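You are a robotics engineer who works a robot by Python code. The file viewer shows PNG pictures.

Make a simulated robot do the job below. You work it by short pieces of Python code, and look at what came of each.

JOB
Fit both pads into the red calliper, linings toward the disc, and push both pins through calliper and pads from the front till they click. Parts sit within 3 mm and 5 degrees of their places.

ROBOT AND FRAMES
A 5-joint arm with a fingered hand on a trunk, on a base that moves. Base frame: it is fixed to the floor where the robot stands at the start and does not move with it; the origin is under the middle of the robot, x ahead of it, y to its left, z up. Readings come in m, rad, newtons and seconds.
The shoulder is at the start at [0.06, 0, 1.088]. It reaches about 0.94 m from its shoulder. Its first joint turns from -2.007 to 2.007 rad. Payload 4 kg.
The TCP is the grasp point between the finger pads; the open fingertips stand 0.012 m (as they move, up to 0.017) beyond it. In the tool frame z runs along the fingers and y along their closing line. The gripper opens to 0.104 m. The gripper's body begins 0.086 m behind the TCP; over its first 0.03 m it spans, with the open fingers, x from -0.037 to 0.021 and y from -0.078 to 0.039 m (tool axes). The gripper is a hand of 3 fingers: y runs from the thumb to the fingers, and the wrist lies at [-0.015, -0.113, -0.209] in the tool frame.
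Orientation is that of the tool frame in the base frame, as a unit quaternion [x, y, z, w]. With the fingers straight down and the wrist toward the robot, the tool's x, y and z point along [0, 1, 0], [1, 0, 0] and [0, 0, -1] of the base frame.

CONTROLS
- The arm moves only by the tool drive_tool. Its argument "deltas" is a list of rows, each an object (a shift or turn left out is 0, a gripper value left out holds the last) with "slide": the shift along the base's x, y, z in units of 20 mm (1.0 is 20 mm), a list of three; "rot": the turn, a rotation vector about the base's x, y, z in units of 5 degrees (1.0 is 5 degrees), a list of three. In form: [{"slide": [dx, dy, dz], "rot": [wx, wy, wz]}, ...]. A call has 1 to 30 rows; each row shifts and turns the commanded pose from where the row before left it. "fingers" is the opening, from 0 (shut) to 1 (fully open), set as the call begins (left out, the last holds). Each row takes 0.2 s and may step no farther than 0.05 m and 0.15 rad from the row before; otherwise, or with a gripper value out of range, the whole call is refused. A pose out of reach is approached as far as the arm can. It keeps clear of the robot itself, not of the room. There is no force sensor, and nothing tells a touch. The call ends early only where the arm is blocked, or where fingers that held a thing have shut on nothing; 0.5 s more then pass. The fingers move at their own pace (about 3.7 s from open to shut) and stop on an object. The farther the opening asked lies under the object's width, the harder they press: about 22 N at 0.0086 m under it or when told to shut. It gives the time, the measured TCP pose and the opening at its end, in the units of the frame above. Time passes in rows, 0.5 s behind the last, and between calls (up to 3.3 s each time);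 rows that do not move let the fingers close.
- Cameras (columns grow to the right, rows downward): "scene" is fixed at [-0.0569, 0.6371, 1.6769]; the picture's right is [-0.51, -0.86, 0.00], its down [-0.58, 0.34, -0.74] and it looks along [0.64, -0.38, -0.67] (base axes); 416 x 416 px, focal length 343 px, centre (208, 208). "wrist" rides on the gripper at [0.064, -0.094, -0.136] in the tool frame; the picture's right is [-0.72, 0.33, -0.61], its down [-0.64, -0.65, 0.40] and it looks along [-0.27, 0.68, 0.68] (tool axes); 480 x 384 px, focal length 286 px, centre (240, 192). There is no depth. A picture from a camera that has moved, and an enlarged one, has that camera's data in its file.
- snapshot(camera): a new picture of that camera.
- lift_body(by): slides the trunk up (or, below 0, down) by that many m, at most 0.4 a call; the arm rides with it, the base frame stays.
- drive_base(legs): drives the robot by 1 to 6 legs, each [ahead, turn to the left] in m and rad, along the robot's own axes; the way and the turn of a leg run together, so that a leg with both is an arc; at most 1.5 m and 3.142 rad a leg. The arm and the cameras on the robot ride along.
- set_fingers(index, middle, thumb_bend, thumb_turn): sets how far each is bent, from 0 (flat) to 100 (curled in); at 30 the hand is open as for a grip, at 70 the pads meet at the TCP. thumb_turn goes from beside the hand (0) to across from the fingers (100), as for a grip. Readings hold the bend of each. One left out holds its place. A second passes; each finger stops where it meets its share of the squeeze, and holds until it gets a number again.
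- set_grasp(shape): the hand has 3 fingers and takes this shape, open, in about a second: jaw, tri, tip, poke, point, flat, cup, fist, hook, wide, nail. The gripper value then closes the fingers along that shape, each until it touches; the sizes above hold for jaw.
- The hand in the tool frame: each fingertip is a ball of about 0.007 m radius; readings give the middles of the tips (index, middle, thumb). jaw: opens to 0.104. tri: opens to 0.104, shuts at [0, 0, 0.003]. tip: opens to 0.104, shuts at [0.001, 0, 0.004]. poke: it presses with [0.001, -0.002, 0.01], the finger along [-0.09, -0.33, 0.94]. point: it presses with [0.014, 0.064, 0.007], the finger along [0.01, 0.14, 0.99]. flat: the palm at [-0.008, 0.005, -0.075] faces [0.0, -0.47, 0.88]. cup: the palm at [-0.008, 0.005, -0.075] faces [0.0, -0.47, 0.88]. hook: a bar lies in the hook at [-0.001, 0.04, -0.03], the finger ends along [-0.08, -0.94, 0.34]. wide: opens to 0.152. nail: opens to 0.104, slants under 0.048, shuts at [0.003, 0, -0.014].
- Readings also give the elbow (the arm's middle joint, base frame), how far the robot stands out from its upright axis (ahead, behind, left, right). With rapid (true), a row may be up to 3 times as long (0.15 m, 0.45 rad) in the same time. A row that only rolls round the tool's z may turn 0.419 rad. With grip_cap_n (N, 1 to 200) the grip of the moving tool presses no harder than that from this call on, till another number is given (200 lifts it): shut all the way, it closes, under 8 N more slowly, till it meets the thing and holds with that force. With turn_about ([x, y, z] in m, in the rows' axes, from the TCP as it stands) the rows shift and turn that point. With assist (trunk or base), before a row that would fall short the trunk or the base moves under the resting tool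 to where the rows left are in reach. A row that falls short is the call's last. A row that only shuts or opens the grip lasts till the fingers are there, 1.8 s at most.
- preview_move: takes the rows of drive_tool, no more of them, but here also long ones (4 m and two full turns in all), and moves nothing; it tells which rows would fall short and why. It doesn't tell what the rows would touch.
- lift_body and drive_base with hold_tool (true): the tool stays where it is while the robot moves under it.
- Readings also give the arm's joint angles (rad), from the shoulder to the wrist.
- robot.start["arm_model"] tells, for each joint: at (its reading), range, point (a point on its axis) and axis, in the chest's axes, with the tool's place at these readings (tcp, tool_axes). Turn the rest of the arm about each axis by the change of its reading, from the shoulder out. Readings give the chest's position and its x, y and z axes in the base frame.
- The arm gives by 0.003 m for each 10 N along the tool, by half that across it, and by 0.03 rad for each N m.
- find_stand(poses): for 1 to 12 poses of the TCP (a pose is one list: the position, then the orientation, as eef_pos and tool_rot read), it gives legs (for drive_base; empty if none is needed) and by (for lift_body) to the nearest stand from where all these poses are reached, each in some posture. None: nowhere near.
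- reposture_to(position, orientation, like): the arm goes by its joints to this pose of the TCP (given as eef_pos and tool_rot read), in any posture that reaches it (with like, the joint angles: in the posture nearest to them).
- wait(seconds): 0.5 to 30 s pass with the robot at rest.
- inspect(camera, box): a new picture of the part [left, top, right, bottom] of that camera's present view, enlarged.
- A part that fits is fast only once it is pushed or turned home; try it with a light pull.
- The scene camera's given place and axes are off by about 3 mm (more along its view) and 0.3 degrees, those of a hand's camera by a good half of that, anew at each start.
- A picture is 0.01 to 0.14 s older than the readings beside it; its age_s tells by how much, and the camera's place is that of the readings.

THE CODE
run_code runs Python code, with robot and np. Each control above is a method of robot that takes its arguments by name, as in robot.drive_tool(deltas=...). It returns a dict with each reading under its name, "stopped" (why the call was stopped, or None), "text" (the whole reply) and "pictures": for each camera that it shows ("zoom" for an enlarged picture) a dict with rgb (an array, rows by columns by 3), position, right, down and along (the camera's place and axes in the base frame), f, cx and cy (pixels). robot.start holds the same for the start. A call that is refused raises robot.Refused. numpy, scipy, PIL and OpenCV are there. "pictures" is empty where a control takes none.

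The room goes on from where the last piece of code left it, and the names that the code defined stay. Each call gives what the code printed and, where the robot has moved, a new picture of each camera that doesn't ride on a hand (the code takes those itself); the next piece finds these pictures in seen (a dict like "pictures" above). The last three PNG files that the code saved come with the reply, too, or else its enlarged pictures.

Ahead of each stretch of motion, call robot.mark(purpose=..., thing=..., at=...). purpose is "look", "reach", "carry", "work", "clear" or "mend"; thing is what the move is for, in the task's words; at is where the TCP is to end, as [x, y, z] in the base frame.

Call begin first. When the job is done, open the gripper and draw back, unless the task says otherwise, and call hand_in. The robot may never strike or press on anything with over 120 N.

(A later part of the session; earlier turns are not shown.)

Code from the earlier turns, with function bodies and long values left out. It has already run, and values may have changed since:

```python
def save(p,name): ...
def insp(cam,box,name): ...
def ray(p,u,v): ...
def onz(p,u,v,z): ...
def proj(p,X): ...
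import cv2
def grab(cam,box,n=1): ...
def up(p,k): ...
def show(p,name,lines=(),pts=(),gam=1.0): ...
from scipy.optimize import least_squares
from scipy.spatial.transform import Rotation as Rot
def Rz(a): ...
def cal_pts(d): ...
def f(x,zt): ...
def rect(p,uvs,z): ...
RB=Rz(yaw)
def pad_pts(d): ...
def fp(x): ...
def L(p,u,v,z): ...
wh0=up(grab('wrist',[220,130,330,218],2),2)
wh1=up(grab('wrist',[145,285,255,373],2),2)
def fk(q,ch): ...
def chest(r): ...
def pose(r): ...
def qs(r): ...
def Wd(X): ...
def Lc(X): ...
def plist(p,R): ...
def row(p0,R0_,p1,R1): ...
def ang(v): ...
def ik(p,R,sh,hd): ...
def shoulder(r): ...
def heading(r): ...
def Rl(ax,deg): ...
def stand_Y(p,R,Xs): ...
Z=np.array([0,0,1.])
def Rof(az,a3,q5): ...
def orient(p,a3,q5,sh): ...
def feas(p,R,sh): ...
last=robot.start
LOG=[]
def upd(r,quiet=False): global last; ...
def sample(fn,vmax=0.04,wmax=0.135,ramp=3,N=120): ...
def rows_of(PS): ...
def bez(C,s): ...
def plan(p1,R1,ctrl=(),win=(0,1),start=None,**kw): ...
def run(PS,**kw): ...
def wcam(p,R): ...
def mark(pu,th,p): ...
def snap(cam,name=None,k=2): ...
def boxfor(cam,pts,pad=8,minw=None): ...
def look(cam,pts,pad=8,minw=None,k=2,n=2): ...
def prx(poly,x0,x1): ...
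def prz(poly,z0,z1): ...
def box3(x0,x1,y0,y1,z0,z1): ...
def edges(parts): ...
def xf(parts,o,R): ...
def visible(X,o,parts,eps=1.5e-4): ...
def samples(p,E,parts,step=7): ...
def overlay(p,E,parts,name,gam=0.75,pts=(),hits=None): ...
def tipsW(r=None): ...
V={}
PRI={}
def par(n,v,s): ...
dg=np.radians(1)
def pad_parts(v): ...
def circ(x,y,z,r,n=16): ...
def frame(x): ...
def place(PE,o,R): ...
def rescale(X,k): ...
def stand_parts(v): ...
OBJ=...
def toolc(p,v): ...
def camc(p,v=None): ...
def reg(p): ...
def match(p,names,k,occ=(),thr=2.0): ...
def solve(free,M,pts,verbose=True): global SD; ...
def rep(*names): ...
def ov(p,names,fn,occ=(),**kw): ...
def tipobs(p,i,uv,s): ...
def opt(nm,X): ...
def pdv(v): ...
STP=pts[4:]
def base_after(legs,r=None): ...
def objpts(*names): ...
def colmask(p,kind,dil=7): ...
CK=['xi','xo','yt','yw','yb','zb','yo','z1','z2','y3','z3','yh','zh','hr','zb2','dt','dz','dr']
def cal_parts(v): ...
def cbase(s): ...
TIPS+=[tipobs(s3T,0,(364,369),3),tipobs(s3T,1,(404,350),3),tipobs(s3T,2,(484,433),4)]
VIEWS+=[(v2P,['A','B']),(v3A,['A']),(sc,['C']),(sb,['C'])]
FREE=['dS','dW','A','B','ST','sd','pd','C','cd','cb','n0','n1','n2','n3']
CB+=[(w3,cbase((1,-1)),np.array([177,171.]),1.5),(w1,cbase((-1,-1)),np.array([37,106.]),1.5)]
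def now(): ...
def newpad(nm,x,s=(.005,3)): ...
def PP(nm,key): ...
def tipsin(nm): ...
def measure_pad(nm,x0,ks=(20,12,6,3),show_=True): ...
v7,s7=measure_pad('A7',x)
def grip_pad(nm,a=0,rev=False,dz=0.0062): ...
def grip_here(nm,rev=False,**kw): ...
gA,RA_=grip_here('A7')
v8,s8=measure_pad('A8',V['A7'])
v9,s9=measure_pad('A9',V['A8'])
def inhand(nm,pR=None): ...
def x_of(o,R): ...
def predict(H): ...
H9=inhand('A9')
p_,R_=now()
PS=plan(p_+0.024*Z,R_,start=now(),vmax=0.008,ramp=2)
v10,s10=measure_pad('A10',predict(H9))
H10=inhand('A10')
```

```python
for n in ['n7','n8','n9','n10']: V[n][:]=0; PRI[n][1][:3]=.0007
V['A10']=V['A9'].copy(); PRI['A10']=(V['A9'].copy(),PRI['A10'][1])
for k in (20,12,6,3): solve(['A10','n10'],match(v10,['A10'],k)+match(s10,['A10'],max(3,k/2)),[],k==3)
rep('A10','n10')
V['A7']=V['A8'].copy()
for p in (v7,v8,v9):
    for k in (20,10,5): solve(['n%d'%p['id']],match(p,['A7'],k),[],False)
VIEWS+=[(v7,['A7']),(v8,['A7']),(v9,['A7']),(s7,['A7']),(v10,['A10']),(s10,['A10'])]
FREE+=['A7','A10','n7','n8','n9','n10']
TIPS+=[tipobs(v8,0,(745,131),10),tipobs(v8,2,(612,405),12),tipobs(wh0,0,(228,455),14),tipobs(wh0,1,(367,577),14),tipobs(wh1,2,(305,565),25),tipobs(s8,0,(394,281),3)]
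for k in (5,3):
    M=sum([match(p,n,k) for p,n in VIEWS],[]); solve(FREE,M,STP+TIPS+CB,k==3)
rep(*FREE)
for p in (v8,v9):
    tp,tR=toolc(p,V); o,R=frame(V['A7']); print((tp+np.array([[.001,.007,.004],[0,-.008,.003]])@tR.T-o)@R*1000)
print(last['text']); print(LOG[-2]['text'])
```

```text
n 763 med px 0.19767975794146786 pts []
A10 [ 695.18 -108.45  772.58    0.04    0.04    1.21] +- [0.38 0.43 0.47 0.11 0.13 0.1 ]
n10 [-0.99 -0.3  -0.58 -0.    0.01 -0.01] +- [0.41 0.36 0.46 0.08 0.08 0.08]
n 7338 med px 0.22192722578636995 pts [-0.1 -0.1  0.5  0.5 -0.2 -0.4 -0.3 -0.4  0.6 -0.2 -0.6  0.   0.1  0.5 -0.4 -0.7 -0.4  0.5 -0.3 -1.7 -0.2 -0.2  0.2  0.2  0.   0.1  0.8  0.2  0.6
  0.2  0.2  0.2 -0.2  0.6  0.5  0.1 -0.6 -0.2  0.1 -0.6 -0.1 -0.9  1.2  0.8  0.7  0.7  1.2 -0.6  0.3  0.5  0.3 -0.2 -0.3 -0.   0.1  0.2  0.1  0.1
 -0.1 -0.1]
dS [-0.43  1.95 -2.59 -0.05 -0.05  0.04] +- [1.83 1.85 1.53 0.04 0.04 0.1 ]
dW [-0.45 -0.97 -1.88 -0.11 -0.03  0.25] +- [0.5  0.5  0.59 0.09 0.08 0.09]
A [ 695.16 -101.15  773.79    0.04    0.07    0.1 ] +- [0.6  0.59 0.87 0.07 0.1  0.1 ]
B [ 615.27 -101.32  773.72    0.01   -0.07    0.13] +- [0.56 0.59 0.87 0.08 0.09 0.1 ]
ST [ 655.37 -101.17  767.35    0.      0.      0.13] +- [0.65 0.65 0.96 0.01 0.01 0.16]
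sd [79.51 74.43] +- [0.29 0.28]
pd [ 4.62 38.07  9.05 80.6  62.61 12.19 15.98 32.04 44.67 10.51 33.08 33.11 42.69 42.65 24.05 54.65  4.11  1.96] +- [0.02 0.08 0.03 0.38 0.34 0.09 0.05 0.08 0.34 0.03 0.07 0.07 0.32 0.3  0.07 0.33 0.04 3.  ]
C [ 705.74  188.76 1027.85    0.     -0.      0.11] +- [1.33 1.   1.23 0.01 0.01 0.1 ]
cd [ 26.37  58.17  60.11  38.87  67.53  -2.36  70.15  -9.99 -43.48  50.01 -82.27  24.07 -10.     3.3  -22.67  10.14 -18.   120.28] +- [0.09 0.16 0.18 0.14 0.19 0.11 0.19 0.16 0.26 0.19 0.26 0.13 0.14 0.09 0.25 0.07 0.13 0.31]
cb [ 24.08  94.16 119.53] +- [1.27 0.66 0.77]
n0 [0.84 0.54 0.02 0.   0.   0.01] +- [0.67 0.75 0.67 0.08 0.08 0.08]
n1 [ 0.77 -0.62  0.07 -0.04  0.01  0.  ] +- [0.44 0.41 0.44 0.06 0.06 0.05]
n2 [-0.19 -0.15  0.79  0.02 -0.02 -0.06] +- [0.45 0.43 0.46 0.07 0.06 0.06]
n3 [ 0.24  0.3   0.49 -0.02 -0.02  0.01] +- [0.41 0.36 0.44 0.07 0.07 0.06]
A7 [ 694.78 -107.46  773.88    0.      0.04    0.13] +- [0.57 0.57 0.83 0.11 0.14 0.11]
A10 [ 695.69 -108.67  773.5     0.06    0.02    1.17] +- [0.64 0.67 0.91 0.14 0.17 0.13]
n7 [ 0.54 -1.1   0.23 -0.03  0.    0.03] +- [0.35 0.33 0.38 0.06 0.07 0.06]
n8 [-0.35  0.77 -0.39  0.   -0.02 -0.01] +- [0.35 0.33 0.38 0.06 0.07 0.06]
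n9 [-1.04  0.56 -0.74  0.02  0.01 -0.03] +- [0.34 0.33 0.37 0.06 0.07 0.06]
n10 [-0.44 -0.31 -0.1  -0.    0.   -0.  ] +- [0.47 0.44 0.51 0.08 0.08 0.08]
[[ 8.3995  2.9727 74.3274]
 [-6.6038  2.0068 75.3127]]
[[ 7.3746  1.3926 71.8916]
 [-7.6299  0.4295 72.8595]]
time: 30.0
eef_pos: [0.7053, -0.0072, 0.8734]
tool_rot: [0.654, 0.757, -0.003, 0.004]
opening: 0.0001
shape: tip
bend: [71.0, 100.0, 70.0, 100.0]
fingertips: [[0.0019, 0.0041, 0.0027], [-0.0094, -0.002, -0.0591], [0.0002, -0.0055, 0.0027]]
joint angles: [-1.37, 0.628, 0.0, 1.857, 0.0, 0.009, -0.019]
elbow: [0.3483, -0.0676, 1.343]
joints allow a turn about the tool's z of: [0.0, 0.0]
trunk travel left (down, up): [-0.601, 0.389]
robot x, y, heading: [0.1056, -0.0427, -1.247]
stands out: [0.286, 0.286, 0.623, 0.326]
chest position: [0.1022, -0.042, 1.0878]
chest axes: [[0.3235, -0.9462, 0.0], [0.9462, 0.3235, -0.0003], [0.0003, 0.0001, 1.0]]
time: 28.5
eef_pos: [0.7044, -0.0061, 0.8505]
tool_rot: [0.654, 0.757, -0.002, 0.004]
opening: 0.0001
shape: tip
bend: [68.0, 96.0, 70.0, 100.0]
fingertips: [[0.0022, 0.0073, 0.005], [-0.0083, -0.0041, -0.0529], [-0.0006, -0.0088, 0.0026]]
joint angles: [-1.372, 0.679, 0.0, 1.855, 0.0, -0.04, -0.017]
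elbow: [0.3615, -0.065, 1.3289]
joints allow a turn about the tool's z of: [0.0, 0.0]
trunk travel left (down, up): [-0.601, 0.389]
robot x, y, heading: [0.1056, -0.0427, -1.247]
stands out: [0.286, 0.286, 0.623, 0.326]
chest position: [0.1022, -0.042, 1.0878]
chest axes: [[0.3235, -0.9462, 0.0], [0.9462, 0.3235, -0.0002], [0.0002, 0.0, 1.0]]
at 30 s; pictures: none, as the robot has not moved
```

```python
x=V['A10'].copy(); V['A10'][5]=0.3*dg; gA,RA_=grip_here('A10',dz=0.0075); V['A10']=x; gA=gA+Wd([0.0006,0,0])
mark('mend','rear pad',gA)
PS=plan(gA,RA_,start=now(),vmax=0.009,ramp=2); run([PS[0]]*4+PS,fingers=0.2,grip_cap_n=200); print(last['fingertips'],last['bend'])
def nomtips(nm):
    tp,tR=now(); o,R=frame(V[nm]); print('pinch centre in pad frame',(tp+tR@[.0005,0,.0035]-o)@R*1000)
v11,s11=measure_pad('A11',V['A10']); nomtips('A11')
```

```text
tilt -0.8772444871526878
plan rows 4 orientation miss deg(local) [ 0.0004 -0.      0.0003] joint margin [0.5768 0.9441 0.713  1.9768 2.9781] Dmax 0.479
t 32.7 stopped None TCP loc [ 0.697  -0.1081  0.8507] open 0.0231 q [-1.372  0.681  1.847 -0.033 -0.024] sh [ 0.106  -0.1153  1.0879] hd -79.75
  err mm(local) [-0.8437  1.0369  0.8939] deg [-0.0744 -0.037  -0.0017]
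[[-0.0005, 0.0177, 0.0045], [-0.009, -0.0024, -0.0464], [0.0, -0.0192, 0.0024]] [61.0, 93.0, 61.0, 100.0]
n 717 med px 0.2182895118509266 pts []
A11 [ 695.37 -108.43  773.85    0.      0.      1.15] +- [0.24 0.28 0.32 0.11 0.13 0.1 ]
n11 [ 0.7   0.34  0.37  0.01 -0.01 -0.01] +- [0.24 0.23 0.28 0.08 0.08 0.08]
tips in pad frame [[ 20.0572  -0.3556  72.735 ]
 [ -0.1842  -7.7611 123.7499]
 [-16.8317   0.7314  74.8069]]
pinch centre in pad frame [ 2.374   0.9257 73.7097]
at 33 s; pictures: scene, a.png, b.png
```

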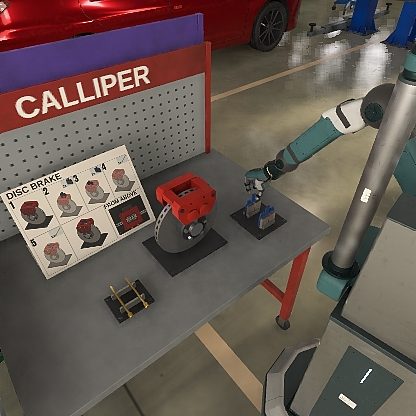

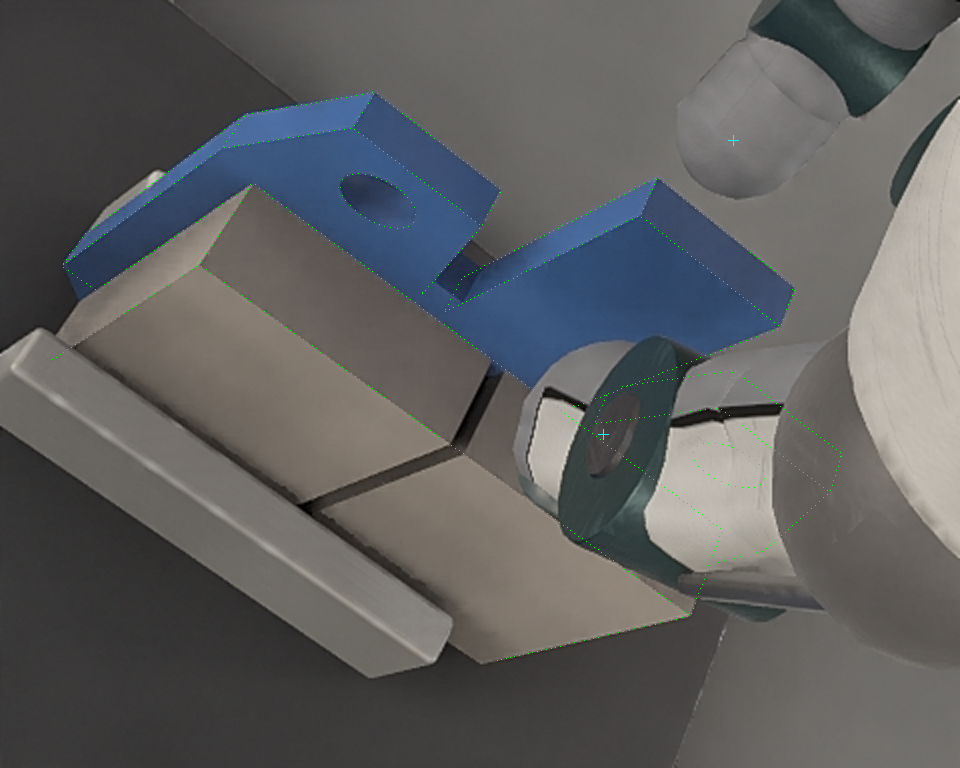

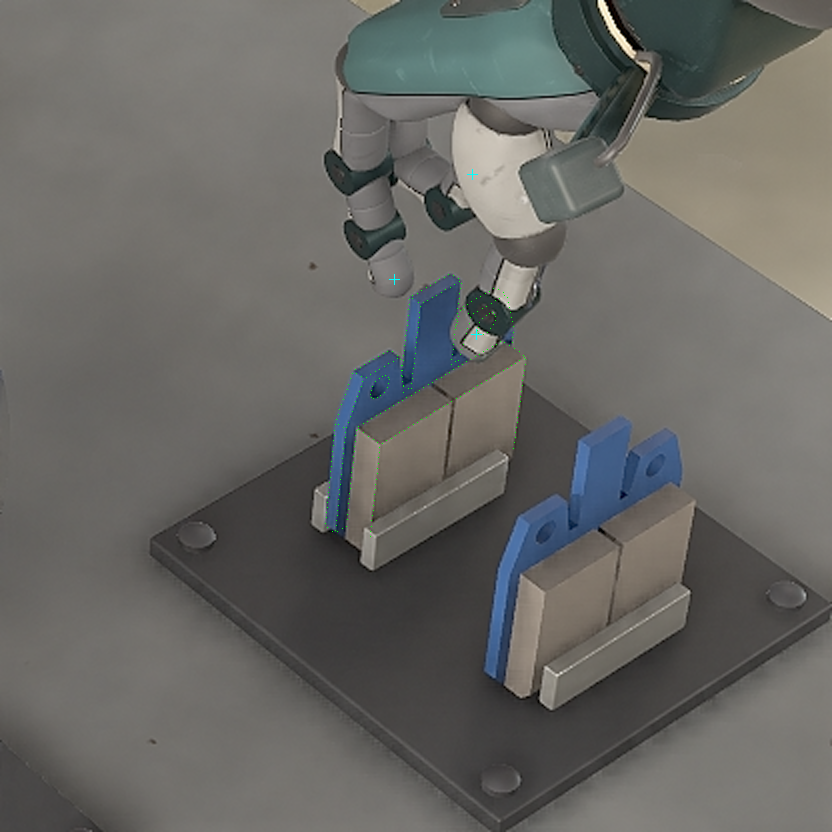

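```python
mark('reach','rear pad',now()[0])
r=upd(robot.drive_tool(deltas=[{}]*9,fingers=0)); print(r['fingertips'],r['bend'])
v12,s12=measure_pad('A12',V['A11']); nomtips('A12')
```

```text
t 35.8 stopped None TCP loc [ 0.6974 -0.1083  0.8502] open 0.0 q [-1.372  0.682  1.847 -0.035 -0.024] sh [ 0.1062 -0.1153  1.0879] hd -79.75
[[0.0016, 0.0053, 0.0042], [-0.0077, -0.0018, -0.0587], [0.0004, -0.0076, 0.002]] [70.0, 100.0, 69.0, 100.0]
n 765 med px 0.2073929057477413 pts []
A12 [ 695.28 -108.28  773.94   -0.     -0.12    2.07] +- [0.25 0.28 0.3  0.11 0.13 0.1 ]
n12 [ 0.63  0.38  0.28  0.01 -0.01 -0.  ] +- [0.24 0.23 0.28 0.08 0.08 0.08]
tips in pad frame [[  8.2766   1.532   72.3094]
 [  0.9269  -6.6519 135.3357]
 [ -4.6531   0.763   74.5276]]
pinch centre in pad frame [ 2.9455  0.6065 73.0255]
at 36 s; pictures: scene, a.png, b.png
```

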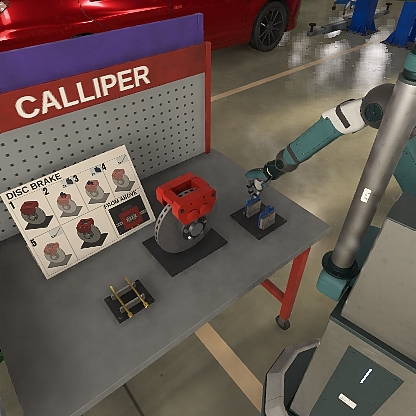

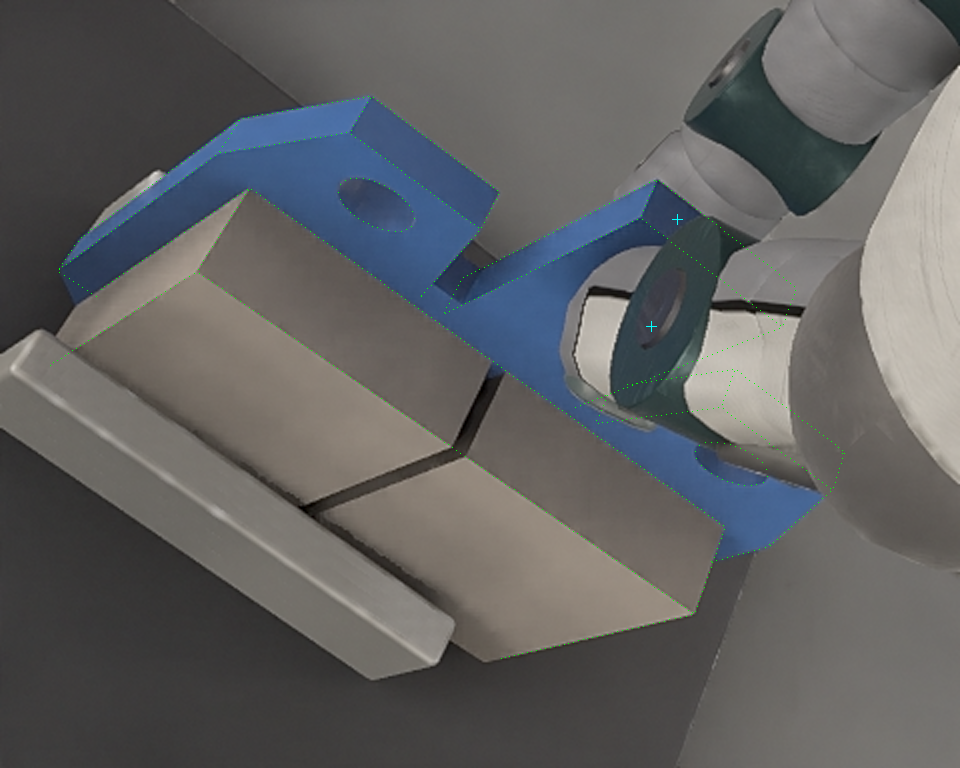

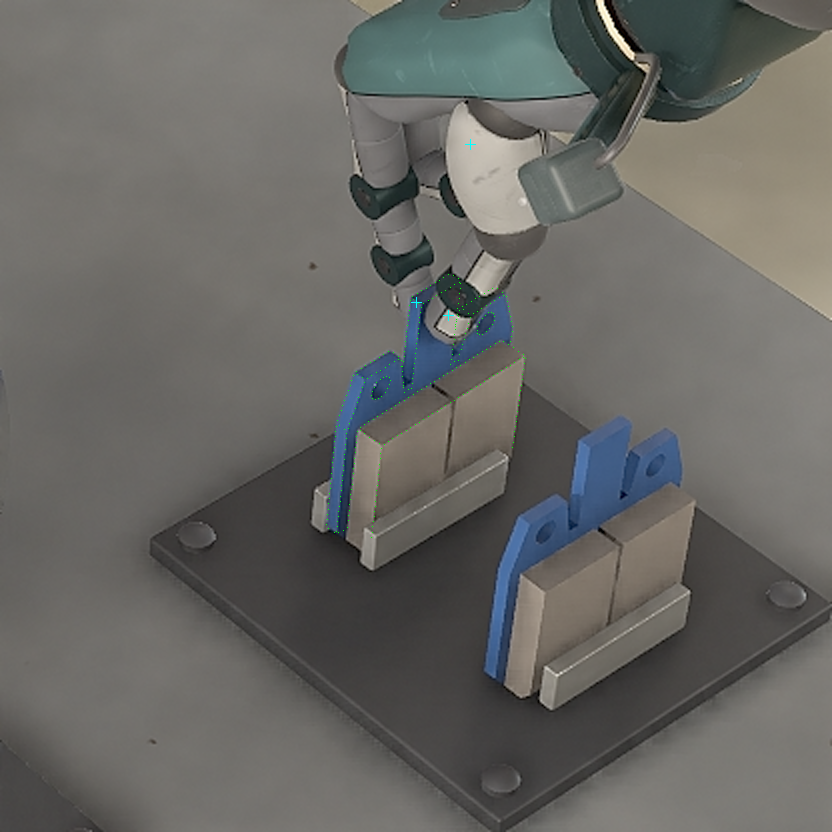

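```python
H12=inhand('A12'); mark('carry','rear pad',Wd([0.728,0.189,1.042]))
p_,R_=now(); PS=plan(p_+0.010*Z,R_,start=now(),vmax=0.004,ramp=2); run(PS); print(last['fingertips'],last['bend'])
v13,s13=measure_pad('A13',predict(H12)); H13=inhand('A13'); nomtips('A13')
```

```text
plan rows 4 orientation miss deg(local) [ 0.0473 -0.0006  0.0333] joint margin [0.5749 0.9745 0.7194 1.9744 2.9798] Dmax 0.479
t 36.9 stopped None TCP loc [ 0.6977 -0.1091  0.8598] open 0.0 q [-1.372  0.66   1.85  -0.016 -0.024] sh [ 0.1063 -0.1153  1.0879] hd -79.75
  err mm(local) [-0.3796 -1.0325 -0.6801] deg [-0.1429 -0.06   -0.0306]
[[0.0016, 0.0053, 0.0042], [-0.0077, -0.0018, -0.0587], [0.0004, -0.0076, 0.002]] [70.0, 100.0, 69.0, 100.0]
n 773 med px 0.21799790767756216 pts []
A13 [ 695.54 -109.63  783.59   -0.59   -0.12    2.12] +- [0.25 0.28 0.3  0.1  0.13 0.1 ]
n13 [ 0.12  0.83 -0.51  0.02 -0.01 -0.  ] +- [0.24 0.23 0.28 0.08 0.08 0.08]
tips in pad frame [[  7.9124   1.907   71.5002]
 [  0.4614  -6.8326 134.44  ]
 [ -5.0213   1.1306  73.6924]]
pinch centre in pad frame [ 2.5794  0.9803 72.2002]
at 37 s; pictures: scene, a.png, b.png
```

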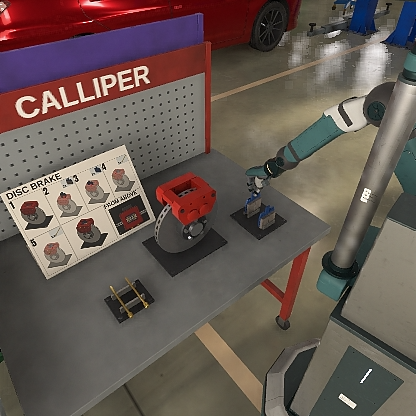

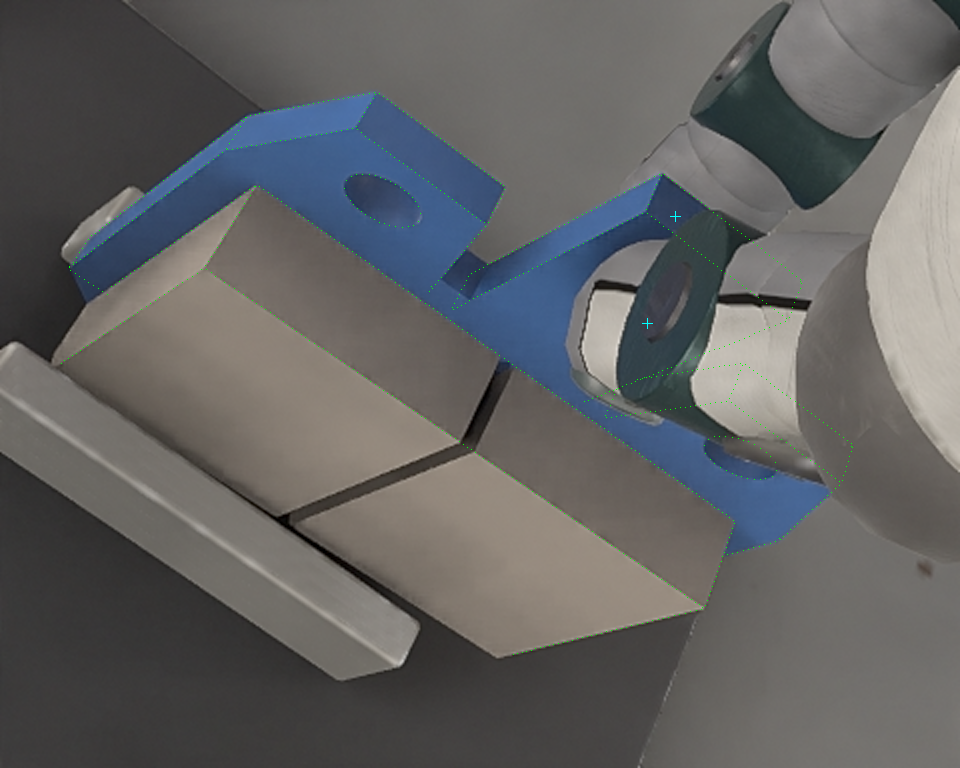

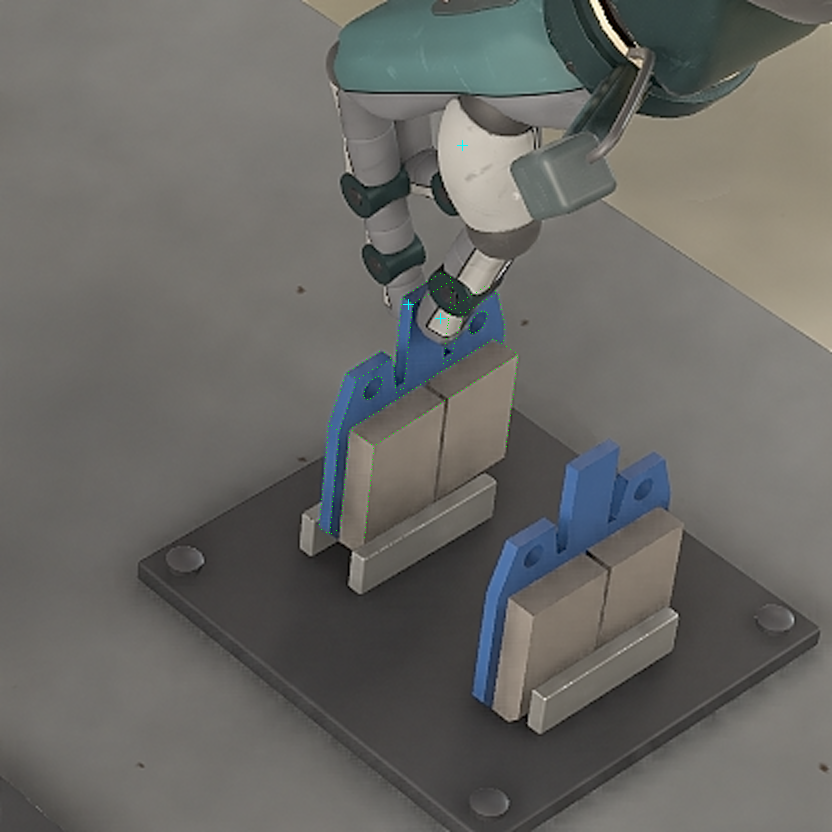

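```python
p_,R_=now(); PS=plan(p_+0.025*Z,R_,start=now(),vmax=0.009,ramp=2); run(PS); print(last['fingertips'],last['bend'])
v14,s14=measure_pad('A14',predict(H13),ks=(30,20,12,6,3)); H14=inhand('A14'); nomtips('A14')
```

```text
plan rows 4 orientation miss deg(local) [ 0.0882 -0.0011  0.0622] joint margin [0.5752 0.9233 0.716  1.9733 2.9788] Dmax 0.478
t 38.1 stopped None TCP loc [ 0.6984 -0.1081  0.8848] open 0.0 q [-1.372  0.606  1.85   0.038 -0.024] sh [ 0.1062 -0.1153  1.0879] hd -79.75
  err mm(local) [0.5119 0.2016 0.5113] deg [-0.0955  0.1767 -0.0605]
[[0.0016, 0.0053, 0.0042], [-0.0077, -0.0018, -0.0587], [0.0004, -0.0076, 0.002]] [70.0, 100.0, 69.0, 100.0]
n 785 med px 0.21311815956865202 pts []
A14 [ 691.45 -109.05  810.58   -0.63    2.4     5.11] +- [0.25 0.28 0.3  0.11 0.13 0.1 ]
n14 [ 0.14  0.19 -0.05  0.02 -0.01 -0.01] +- [0.25 0.23 0.28 0.08 0.08 0.07]
tips in pad frame [[  9.6631   0.9711  70.422 ]
 [ -0.7986  -7.3036 132.9951]
 [ -3.3723   0.8744  72.0834]]
pinch centre in pad frame [ 4.2648  0.3253 70.9026]
at 38 s; pictures: scene, a.png, b.png
```

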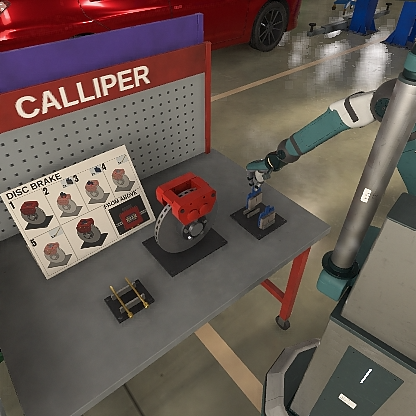

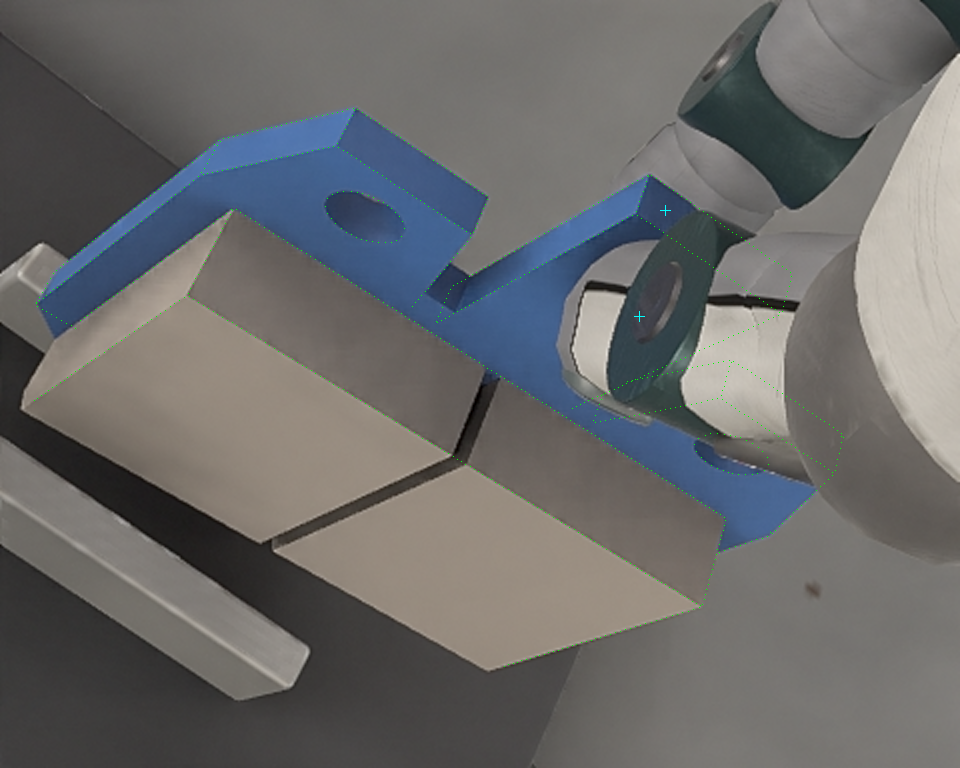

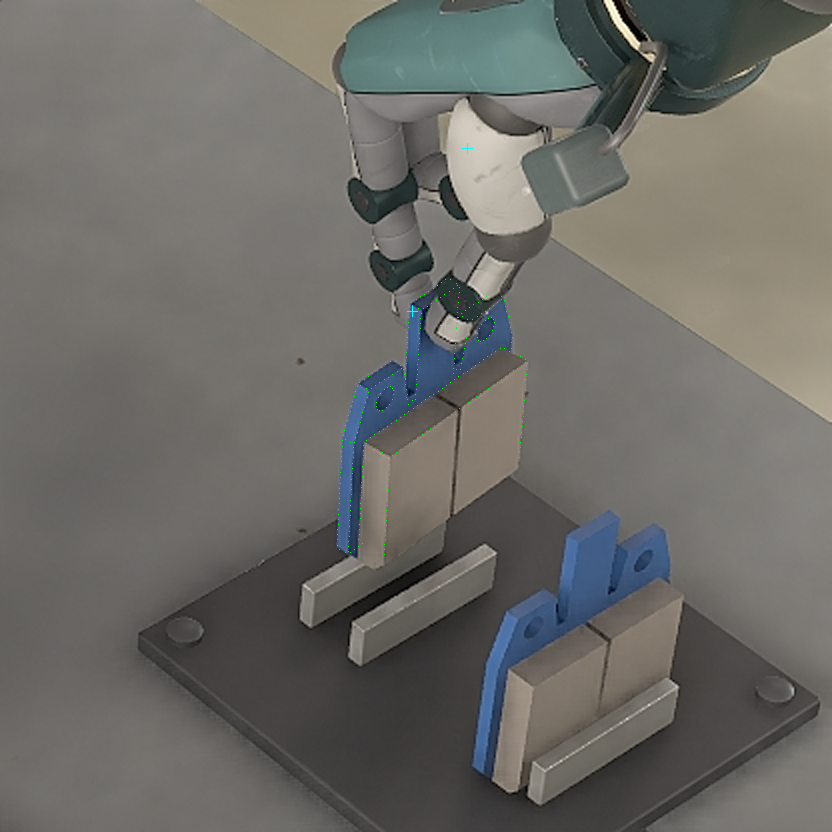

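```python
d0=pdv(V)
PK=['t','w','tw','th','eh','e0','e1','e2','sh','lt','lw','lh','hy','hz','hr','nh','cb','wb','l1','lwb','lb','g']
d0.update(nh=.0475,cb=-.0063,wb=.032,l1=.001,lwb=.029,lb=-.004,g=.001,e0=.0128,sh=.0462)
par('pd',[d0[k] for k in PK],.002)
def pad_parts(v):
    d=pdv(v); t=d['t']; l=d['lt']
    half=[(d['wb'],d['cb']),(d['w'],0),(d['w'],d['sh']),(d['e2'],d['eh']),(d['e1'],d['eh']),(d['e0'],d['nh']),(d['tw'],d['nh']),(d['tw'],d['th'])]
    mir=lambda h:h+[(-y,z) for y,z in h[::-1]]
    P=[prx(mir(half[:3]+[half[5]]),0,t),box3(0,t,-d['tw'],d['tw'],0,d['th'])]+[prx([(s*y,z) for y,z in half[1:6]+[(d['e0'],0)]],0,t) for s in (1,-1)]
    Ln=[prx([(s*y,z) for y,z in [(d['g'],d['lb']),(d['lwb'],d['lb']),(d['lw'],d['l1']),(d['lw'],d['lh']),(d['g'],d['lh'])]],-l,0) for s in (1,-1)]
    return P+Ln,np.concatenate([edges([prx(mir(half),0,t)]+Ln)]+[circ(x,s*d['hy'],d['hz'],d['hr']) for x in (0,t) for s in (1,-1)])
r=upd(robot.wait(seconds=1.5))
v15,s15=measure_pad('A15',V['A14'],ks=(20,12,6,3))
VIEWS+=[(v14,['A14']),(s14,['A14']),(v15,['A15']),(s15,['A15'])]; FREE+=['A14','A15','n14','n15']
for k in (12,6,3):
    M=sum([match(p,n,k if n[0] in('A14','A15') else 3) for p,n in VIEWS],[]); solve(FREE,M,STP+TIPS+CB,k==3)
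rep('dS','dW','pd','A14','A15','n14','n15','C'); print(PK); nomtips('A15')
ov(v15,['A15'],'a.png');ov(s15,['A15'],'b.png')
```

```text
t 39.6 stopped None TCP loc [ 0.6986 -0.108   0.8847] open 0.0 q [-1.37   0.606  1.85   0.038 -0.024] sh [ 0.1062 -0.1153  1.0879] hd -79.75
n 971 med px 0.4699788334787981 pts []
A15 [ 691.74 -108.54  810.34   -0.55    1.9     3.33] +- [0.24 0.27 0.3  0.1  0.1  0.1 ]
n15 [ 0.06  0.19 -0.13  0.    0.    0.01] +- [0.25 0.22 0.27 0.08 0.08 0.08]
tips in pad frame [[ 10.0325   0.9747  70.3922]
 [  0.3836  -7.504  133.0686]
 [ -3.1052   1.4785  71.5572]]
n 10231 med px 0.21761108666182372 pts [-0.2 -0.1  0.4  0.5 -0.3 -0.4 -0.3 -0.3  0.6 -0.2 -0.6  0.1  0.1  0.6 -0.4 -0.7 -0.4  0.5 -0.3 -1.6 -0.3 -0.2  0.2  0.2  0.   0.   0.8  0.2  0.6
  0.2  0.2  0.2 -0.2  0.6  0.6  0.1 -0.6 -0.1  0.1 -0.6 -0.1 -0.9  1.2  0.7  0.7  0.6  1.2 -0.5  0.4  0.5  0.3 -0.2 -0.3 -0.   0.1  0.2  0.1  0.1
 -0.1 -0.1]
dS [-0.36  1.95 -2.53 -0.05 -0.04  0.03] +- [1.77 1.77 1.5  0.04 0.04 0.09]
dW [-0.57 -0.94 -1.59 -0.15 -0.03  0.26] +- [0.48 0.48 0.54 0.08 0.07 0.09]
pd [ 4.61 38.06  9.05 80.14 62.15 12.97 15.99 32.04 44.18 10.49 33.09 42.2  24.05 54.18  4.12 48.18 -7.22 31.86 -2.17 29.32 -1.95  0.9 ] +- [0.02 0.08 0.03 0.3  0.28 0.05 0.05 0.07 0.29 0.03 0.07 0.26 0.06 0.27 0.03 0.27 1.07 0.95 0.35 1.85 0.26 0.02]
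A14 [ 691.55 -109.2   810.91   -0.59    2.4     5.12] +- [0.54 0.54 0.73 0.12 0.13 0.12]
A15 [ 691.5  -108.51  810.6    -0.33    2.34    3.42] +- [0.54 0.54 0.73 0.12 0.13 0.12]
n14 [ 0.1   0.09 -0.01  0.02 -0.02 -0.01] +- [0.29 0.28 0.31 0.08 0.08 0.08]
n15 [ 0.02  0.12 -0.09  0.01 -0.01 -0.  ] +- [0.29 0.28 0.31 0.08 0.08 0.08]
C [ 705.87  188.61 1027.73    0.     -0.      0.11] +- [1.31 0.96 1.2  0.01 0.01 0.1 ]
['t', 'w', 'tw', 'th', 'eh', 'e0', 'e1', 'e2', 'sh', 'lt', 'lw', 'lh', 'hy', 'hz', 'hr', 'nh', 'cb', 'wb', 'l1', 'lwb', 'lb', 'g']
pinch centre in pad frame [ 4.3194  0.3396 70.7422]
at 40 s; pictures: scene, a.png, b.png
```

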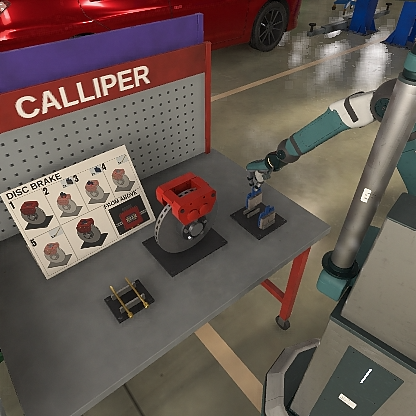

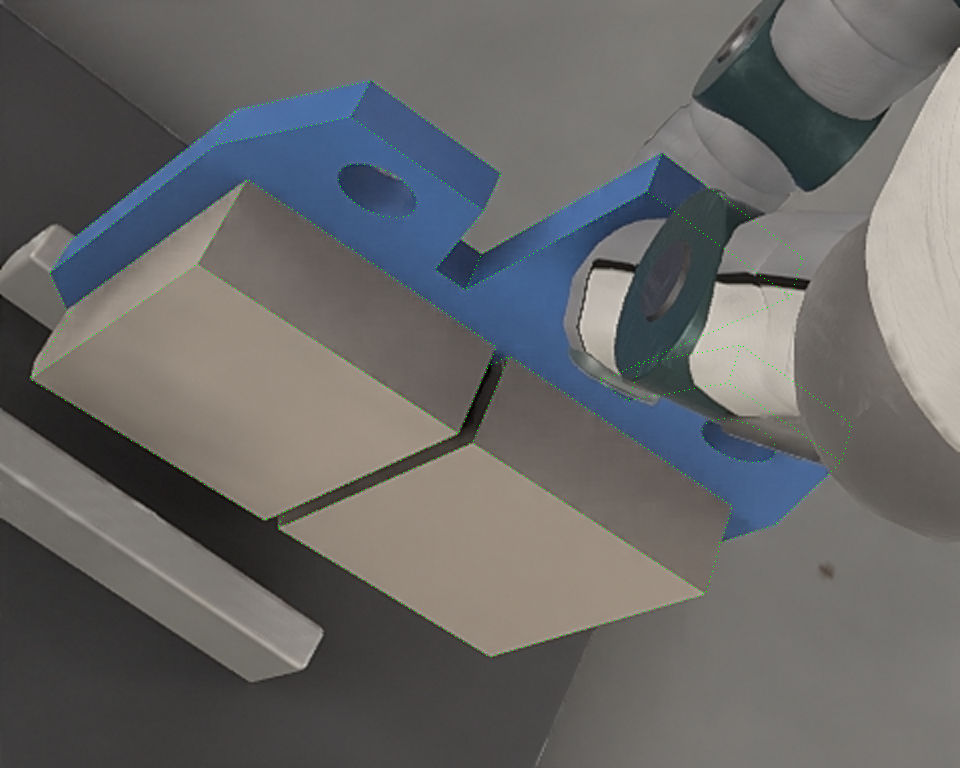

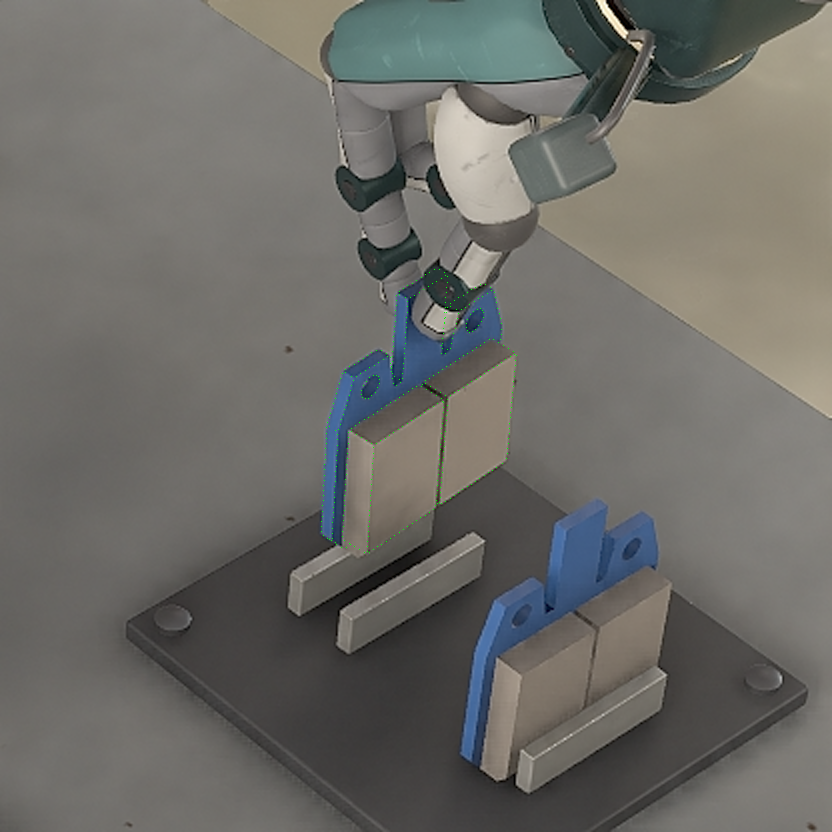

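```python
def tool_for(H,o,R): Rt=R@H[1].T; return o-Rt@H[0],Rt
def seat(rear=True,dz=0,dx=0):
    o,R=frame(V['C']); d=pdv(V); c=dict(zip(CK,V['cd'])); x=(c['xi']+c['dt'])/2+(d['lt']-d['t'])/2+dx
    return o+R@[x if rear else -x,0,c['zh']-d['hz']+dz],R if rear else R@Rz(np.pi)
H15=inhand('A15'); pt,Rt=tool_for(H15,*seat(True,0.092)); print(Lc(pt))
p_,R_=now(); tgt=Wd([Lc(pt)[0]+0.045,Lc(p_)[1]+0.001,pt[2]])
PS=plan(tgt,Rl([0,1,0],-2.3)@R_,ctrl=[p_+0.12*Z],start=now(),vmax=0.03,ramp=4); run(PS); print(last['fingertips'],last['bend'])
v16,s16=measure_pad('A16',predict(H15),ks=(30,20,12,6,3)); H16=inhand('A16'); nomtips('A16')
pt,Rt=tool_for(H16,*seat(True,0.092)); print(stand_Y(pt,Rt,0.055))
```

```text
[0.7312 0.1885 1.1298]
plan rows 12 orientation miss deg(local) [ 0.1621 -0.0015  0.1243] joint margin [0.5719 0.7433 0.7218 1.3256 2.9793] Dmax 0.601
t 42.3 stopped None TCP loc [ 0.7767 -0.1078  1.1298] open 0.0 q [-1.375  0.49   1.283  0.686 -0.019] sh [ 0.1064 -0.1152  1.0879] hd -79.75
  err mm(local) [ 0.4507 -0.9809  0.0132] deg [ 0.0044  0.188  -0.2642]
[[0.0016, 0.0053, 0.0042], [-0.0077, -0.0018, -0.0587], [0.0014, -0.0078, 0.0026]] [70.0, 100.0, 69.0, 100.0]
n 1043 med px 0.20285776551385748 pts []
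A16 [ 773.75 -107.37 1054.16   -0.07   -0.1     2.91] +- [0.27 0.28 0.22 0.09 0.09 0.09]
n16 [-0.02  0.18 -0.19  0.01  0.    0.  ] +- [0.28 0.22 0.22 0.07 0.08 0.07]
tips in pad frame [[  8.5448   0.7523  71.4177]
 [ -1.1946  -7.3678 134.1275]
 [ -4.5974   1.2036  72.5527]]
pinch centre in pad frame [ 3.1764 -0.0822 71.9412]
0.2147037962593096
at 42 s; pictures: scene, a.png, b.png
```

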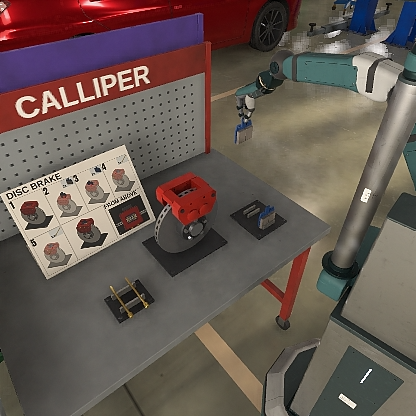

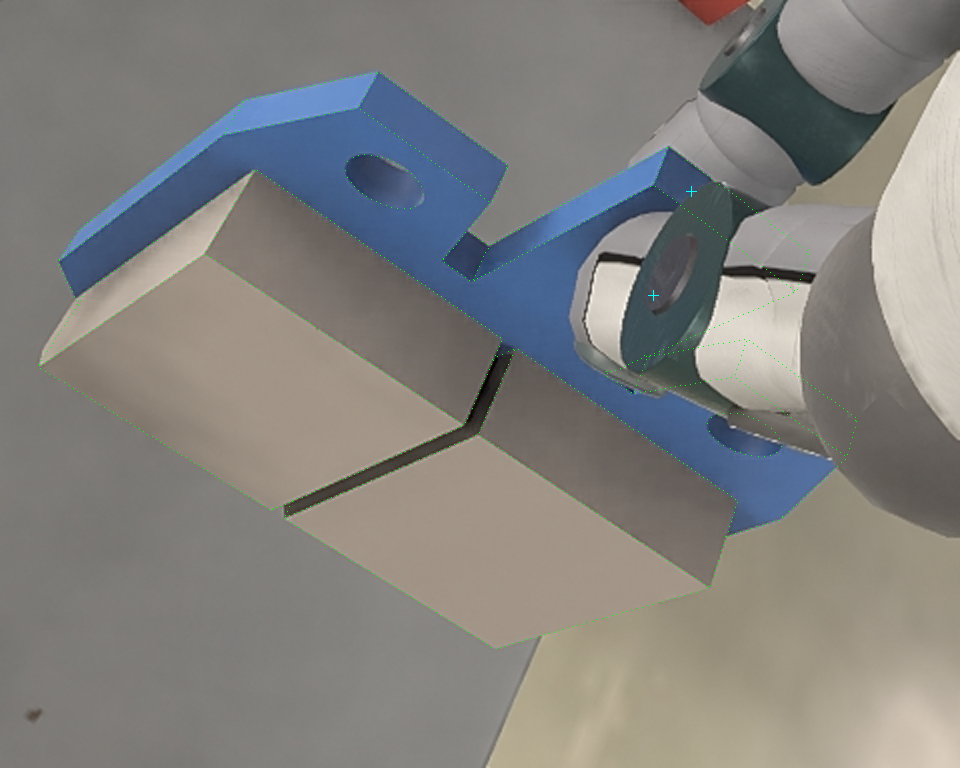

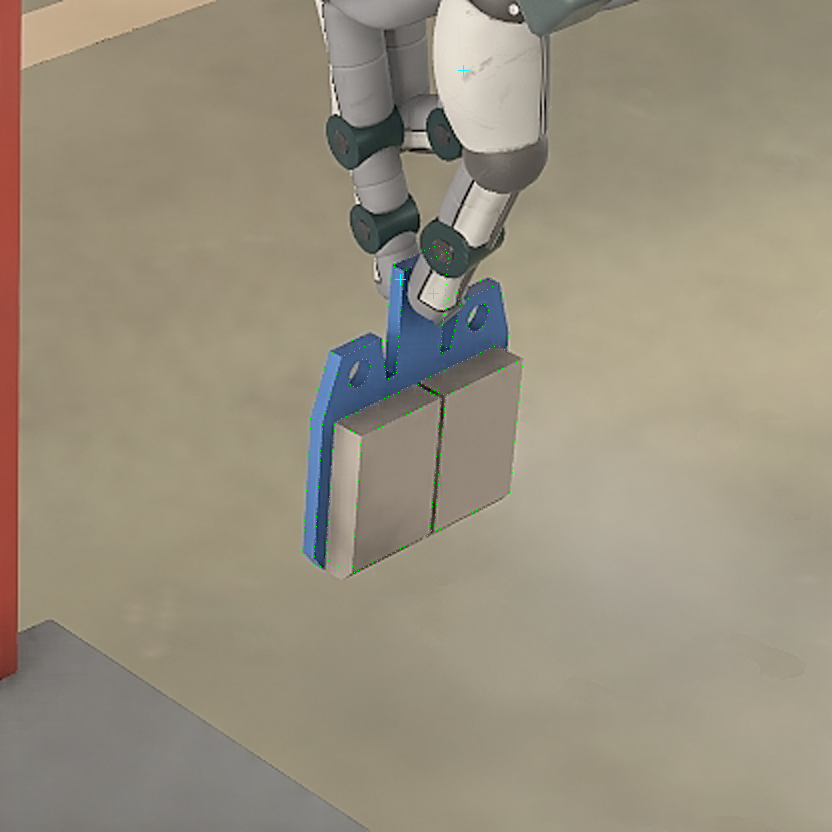

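```python
def rail_to(p,R):
    def e(x): sh,_=base_after([[x[0],0]]); return [ik(p,R,sh,0)[1]]
    return float(least_squares(e,[0.]).x[0])
d=rail_to(pt,Rt)+0.002; print(d)
r=upd(robot.drive_base(legs=[[d,0.0]]))
def measure_both(nm,x0,ks=(24,12,6,3),extra=()):
    newpad(nm,x0); o,R=frame(V['C']); top=np.array([o+R@[x,y,0] for x in (-.06,.06) for y in (-.07,.07)]); win=np.array([o+R@[x,y,z] for x in (-.028,.028) for y in (-.042,.042) for z in (0,-.02)])
    a=look('wrist',objpts(nm),8); c=look('wrist',top,6); b=look('scene',np.r_[objpts(nm),top],3); reg(a); n='n%d'%a['id']; PRI[n][1][:3]=.001
    for p in (a,c,b): p['mask']=colmask(p,'rb',9)|nearlining(p,nm)
    for k in ks:
        solve([nm,n],match(a,[nm,'C'],k,extra)+match(c,[nm,'C'],k,extra)+match(b,[nm],max(3,k/2),['C',*extra]),[],k==3)
    rep(nm,n); nomtips(nm); return a,c,b
def nearlining(p,nm):
    m=np.zeros(p['rgb'].shape[:2],np.uint8)
    for P in OBJ[nm](V)[0][-2:]: cv2.fillConvexPoly(m,cv2.convexHull(proj(camc(p),P.reshape(-1,3)).astype(np.int32)),1)
    return cv2.dilate(m,np.ones((41,41),np.uint8))>0
def rel(nm,rear=True):
    o,R=frame(V[nm]); so,sR=seat(rear); Rc=frame(V['C'])[1]; print('pad vs seat mm',np.round(Rc.T@(o-so)*1000,2),'deg',np.round(Rc.T@Rot.from_matrix(R@sR.T).as_rotvec()/dg,2))
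v17,c17,s17=measure_both('A17',predict(H16)); rel('A17')
ov(v17,['A17','C'],'a.png');ov(c17,['A17','C'],'b.png');ov(s17,['A17','C'],'c.png')
```

```text
-0.3342832905629382
t 45.0 stopped None TCP loc [0.7153 0.2197 1.1298] open 0.0 q [-1.374  0.49   1.283  0.684 -0.019] sh [0.047  0.2132 1.0883] hd -79.0
n 2555 med px 0.28573253064239135 pts []
A17 [ 712.9   219.34 1053.25   -0.44    0.54    2.85] +- [0.07 0.06 0.11 0.06 0.07 0.06]
n17 [ 0.12 -0.46  0.17 -0.12  0.03  0.03] +- [0.08 0.06 0.09 0.03 0.04 0.03]
pinch centre in pad frame [ 1.8996 -0.2977 73.2345]
pad vs seat mm [-14.11  30.72  89.7 ] deg [-0.44  0.54  2.75]
at 45 s; pictures: scene, a.png, b.png, c.png
```

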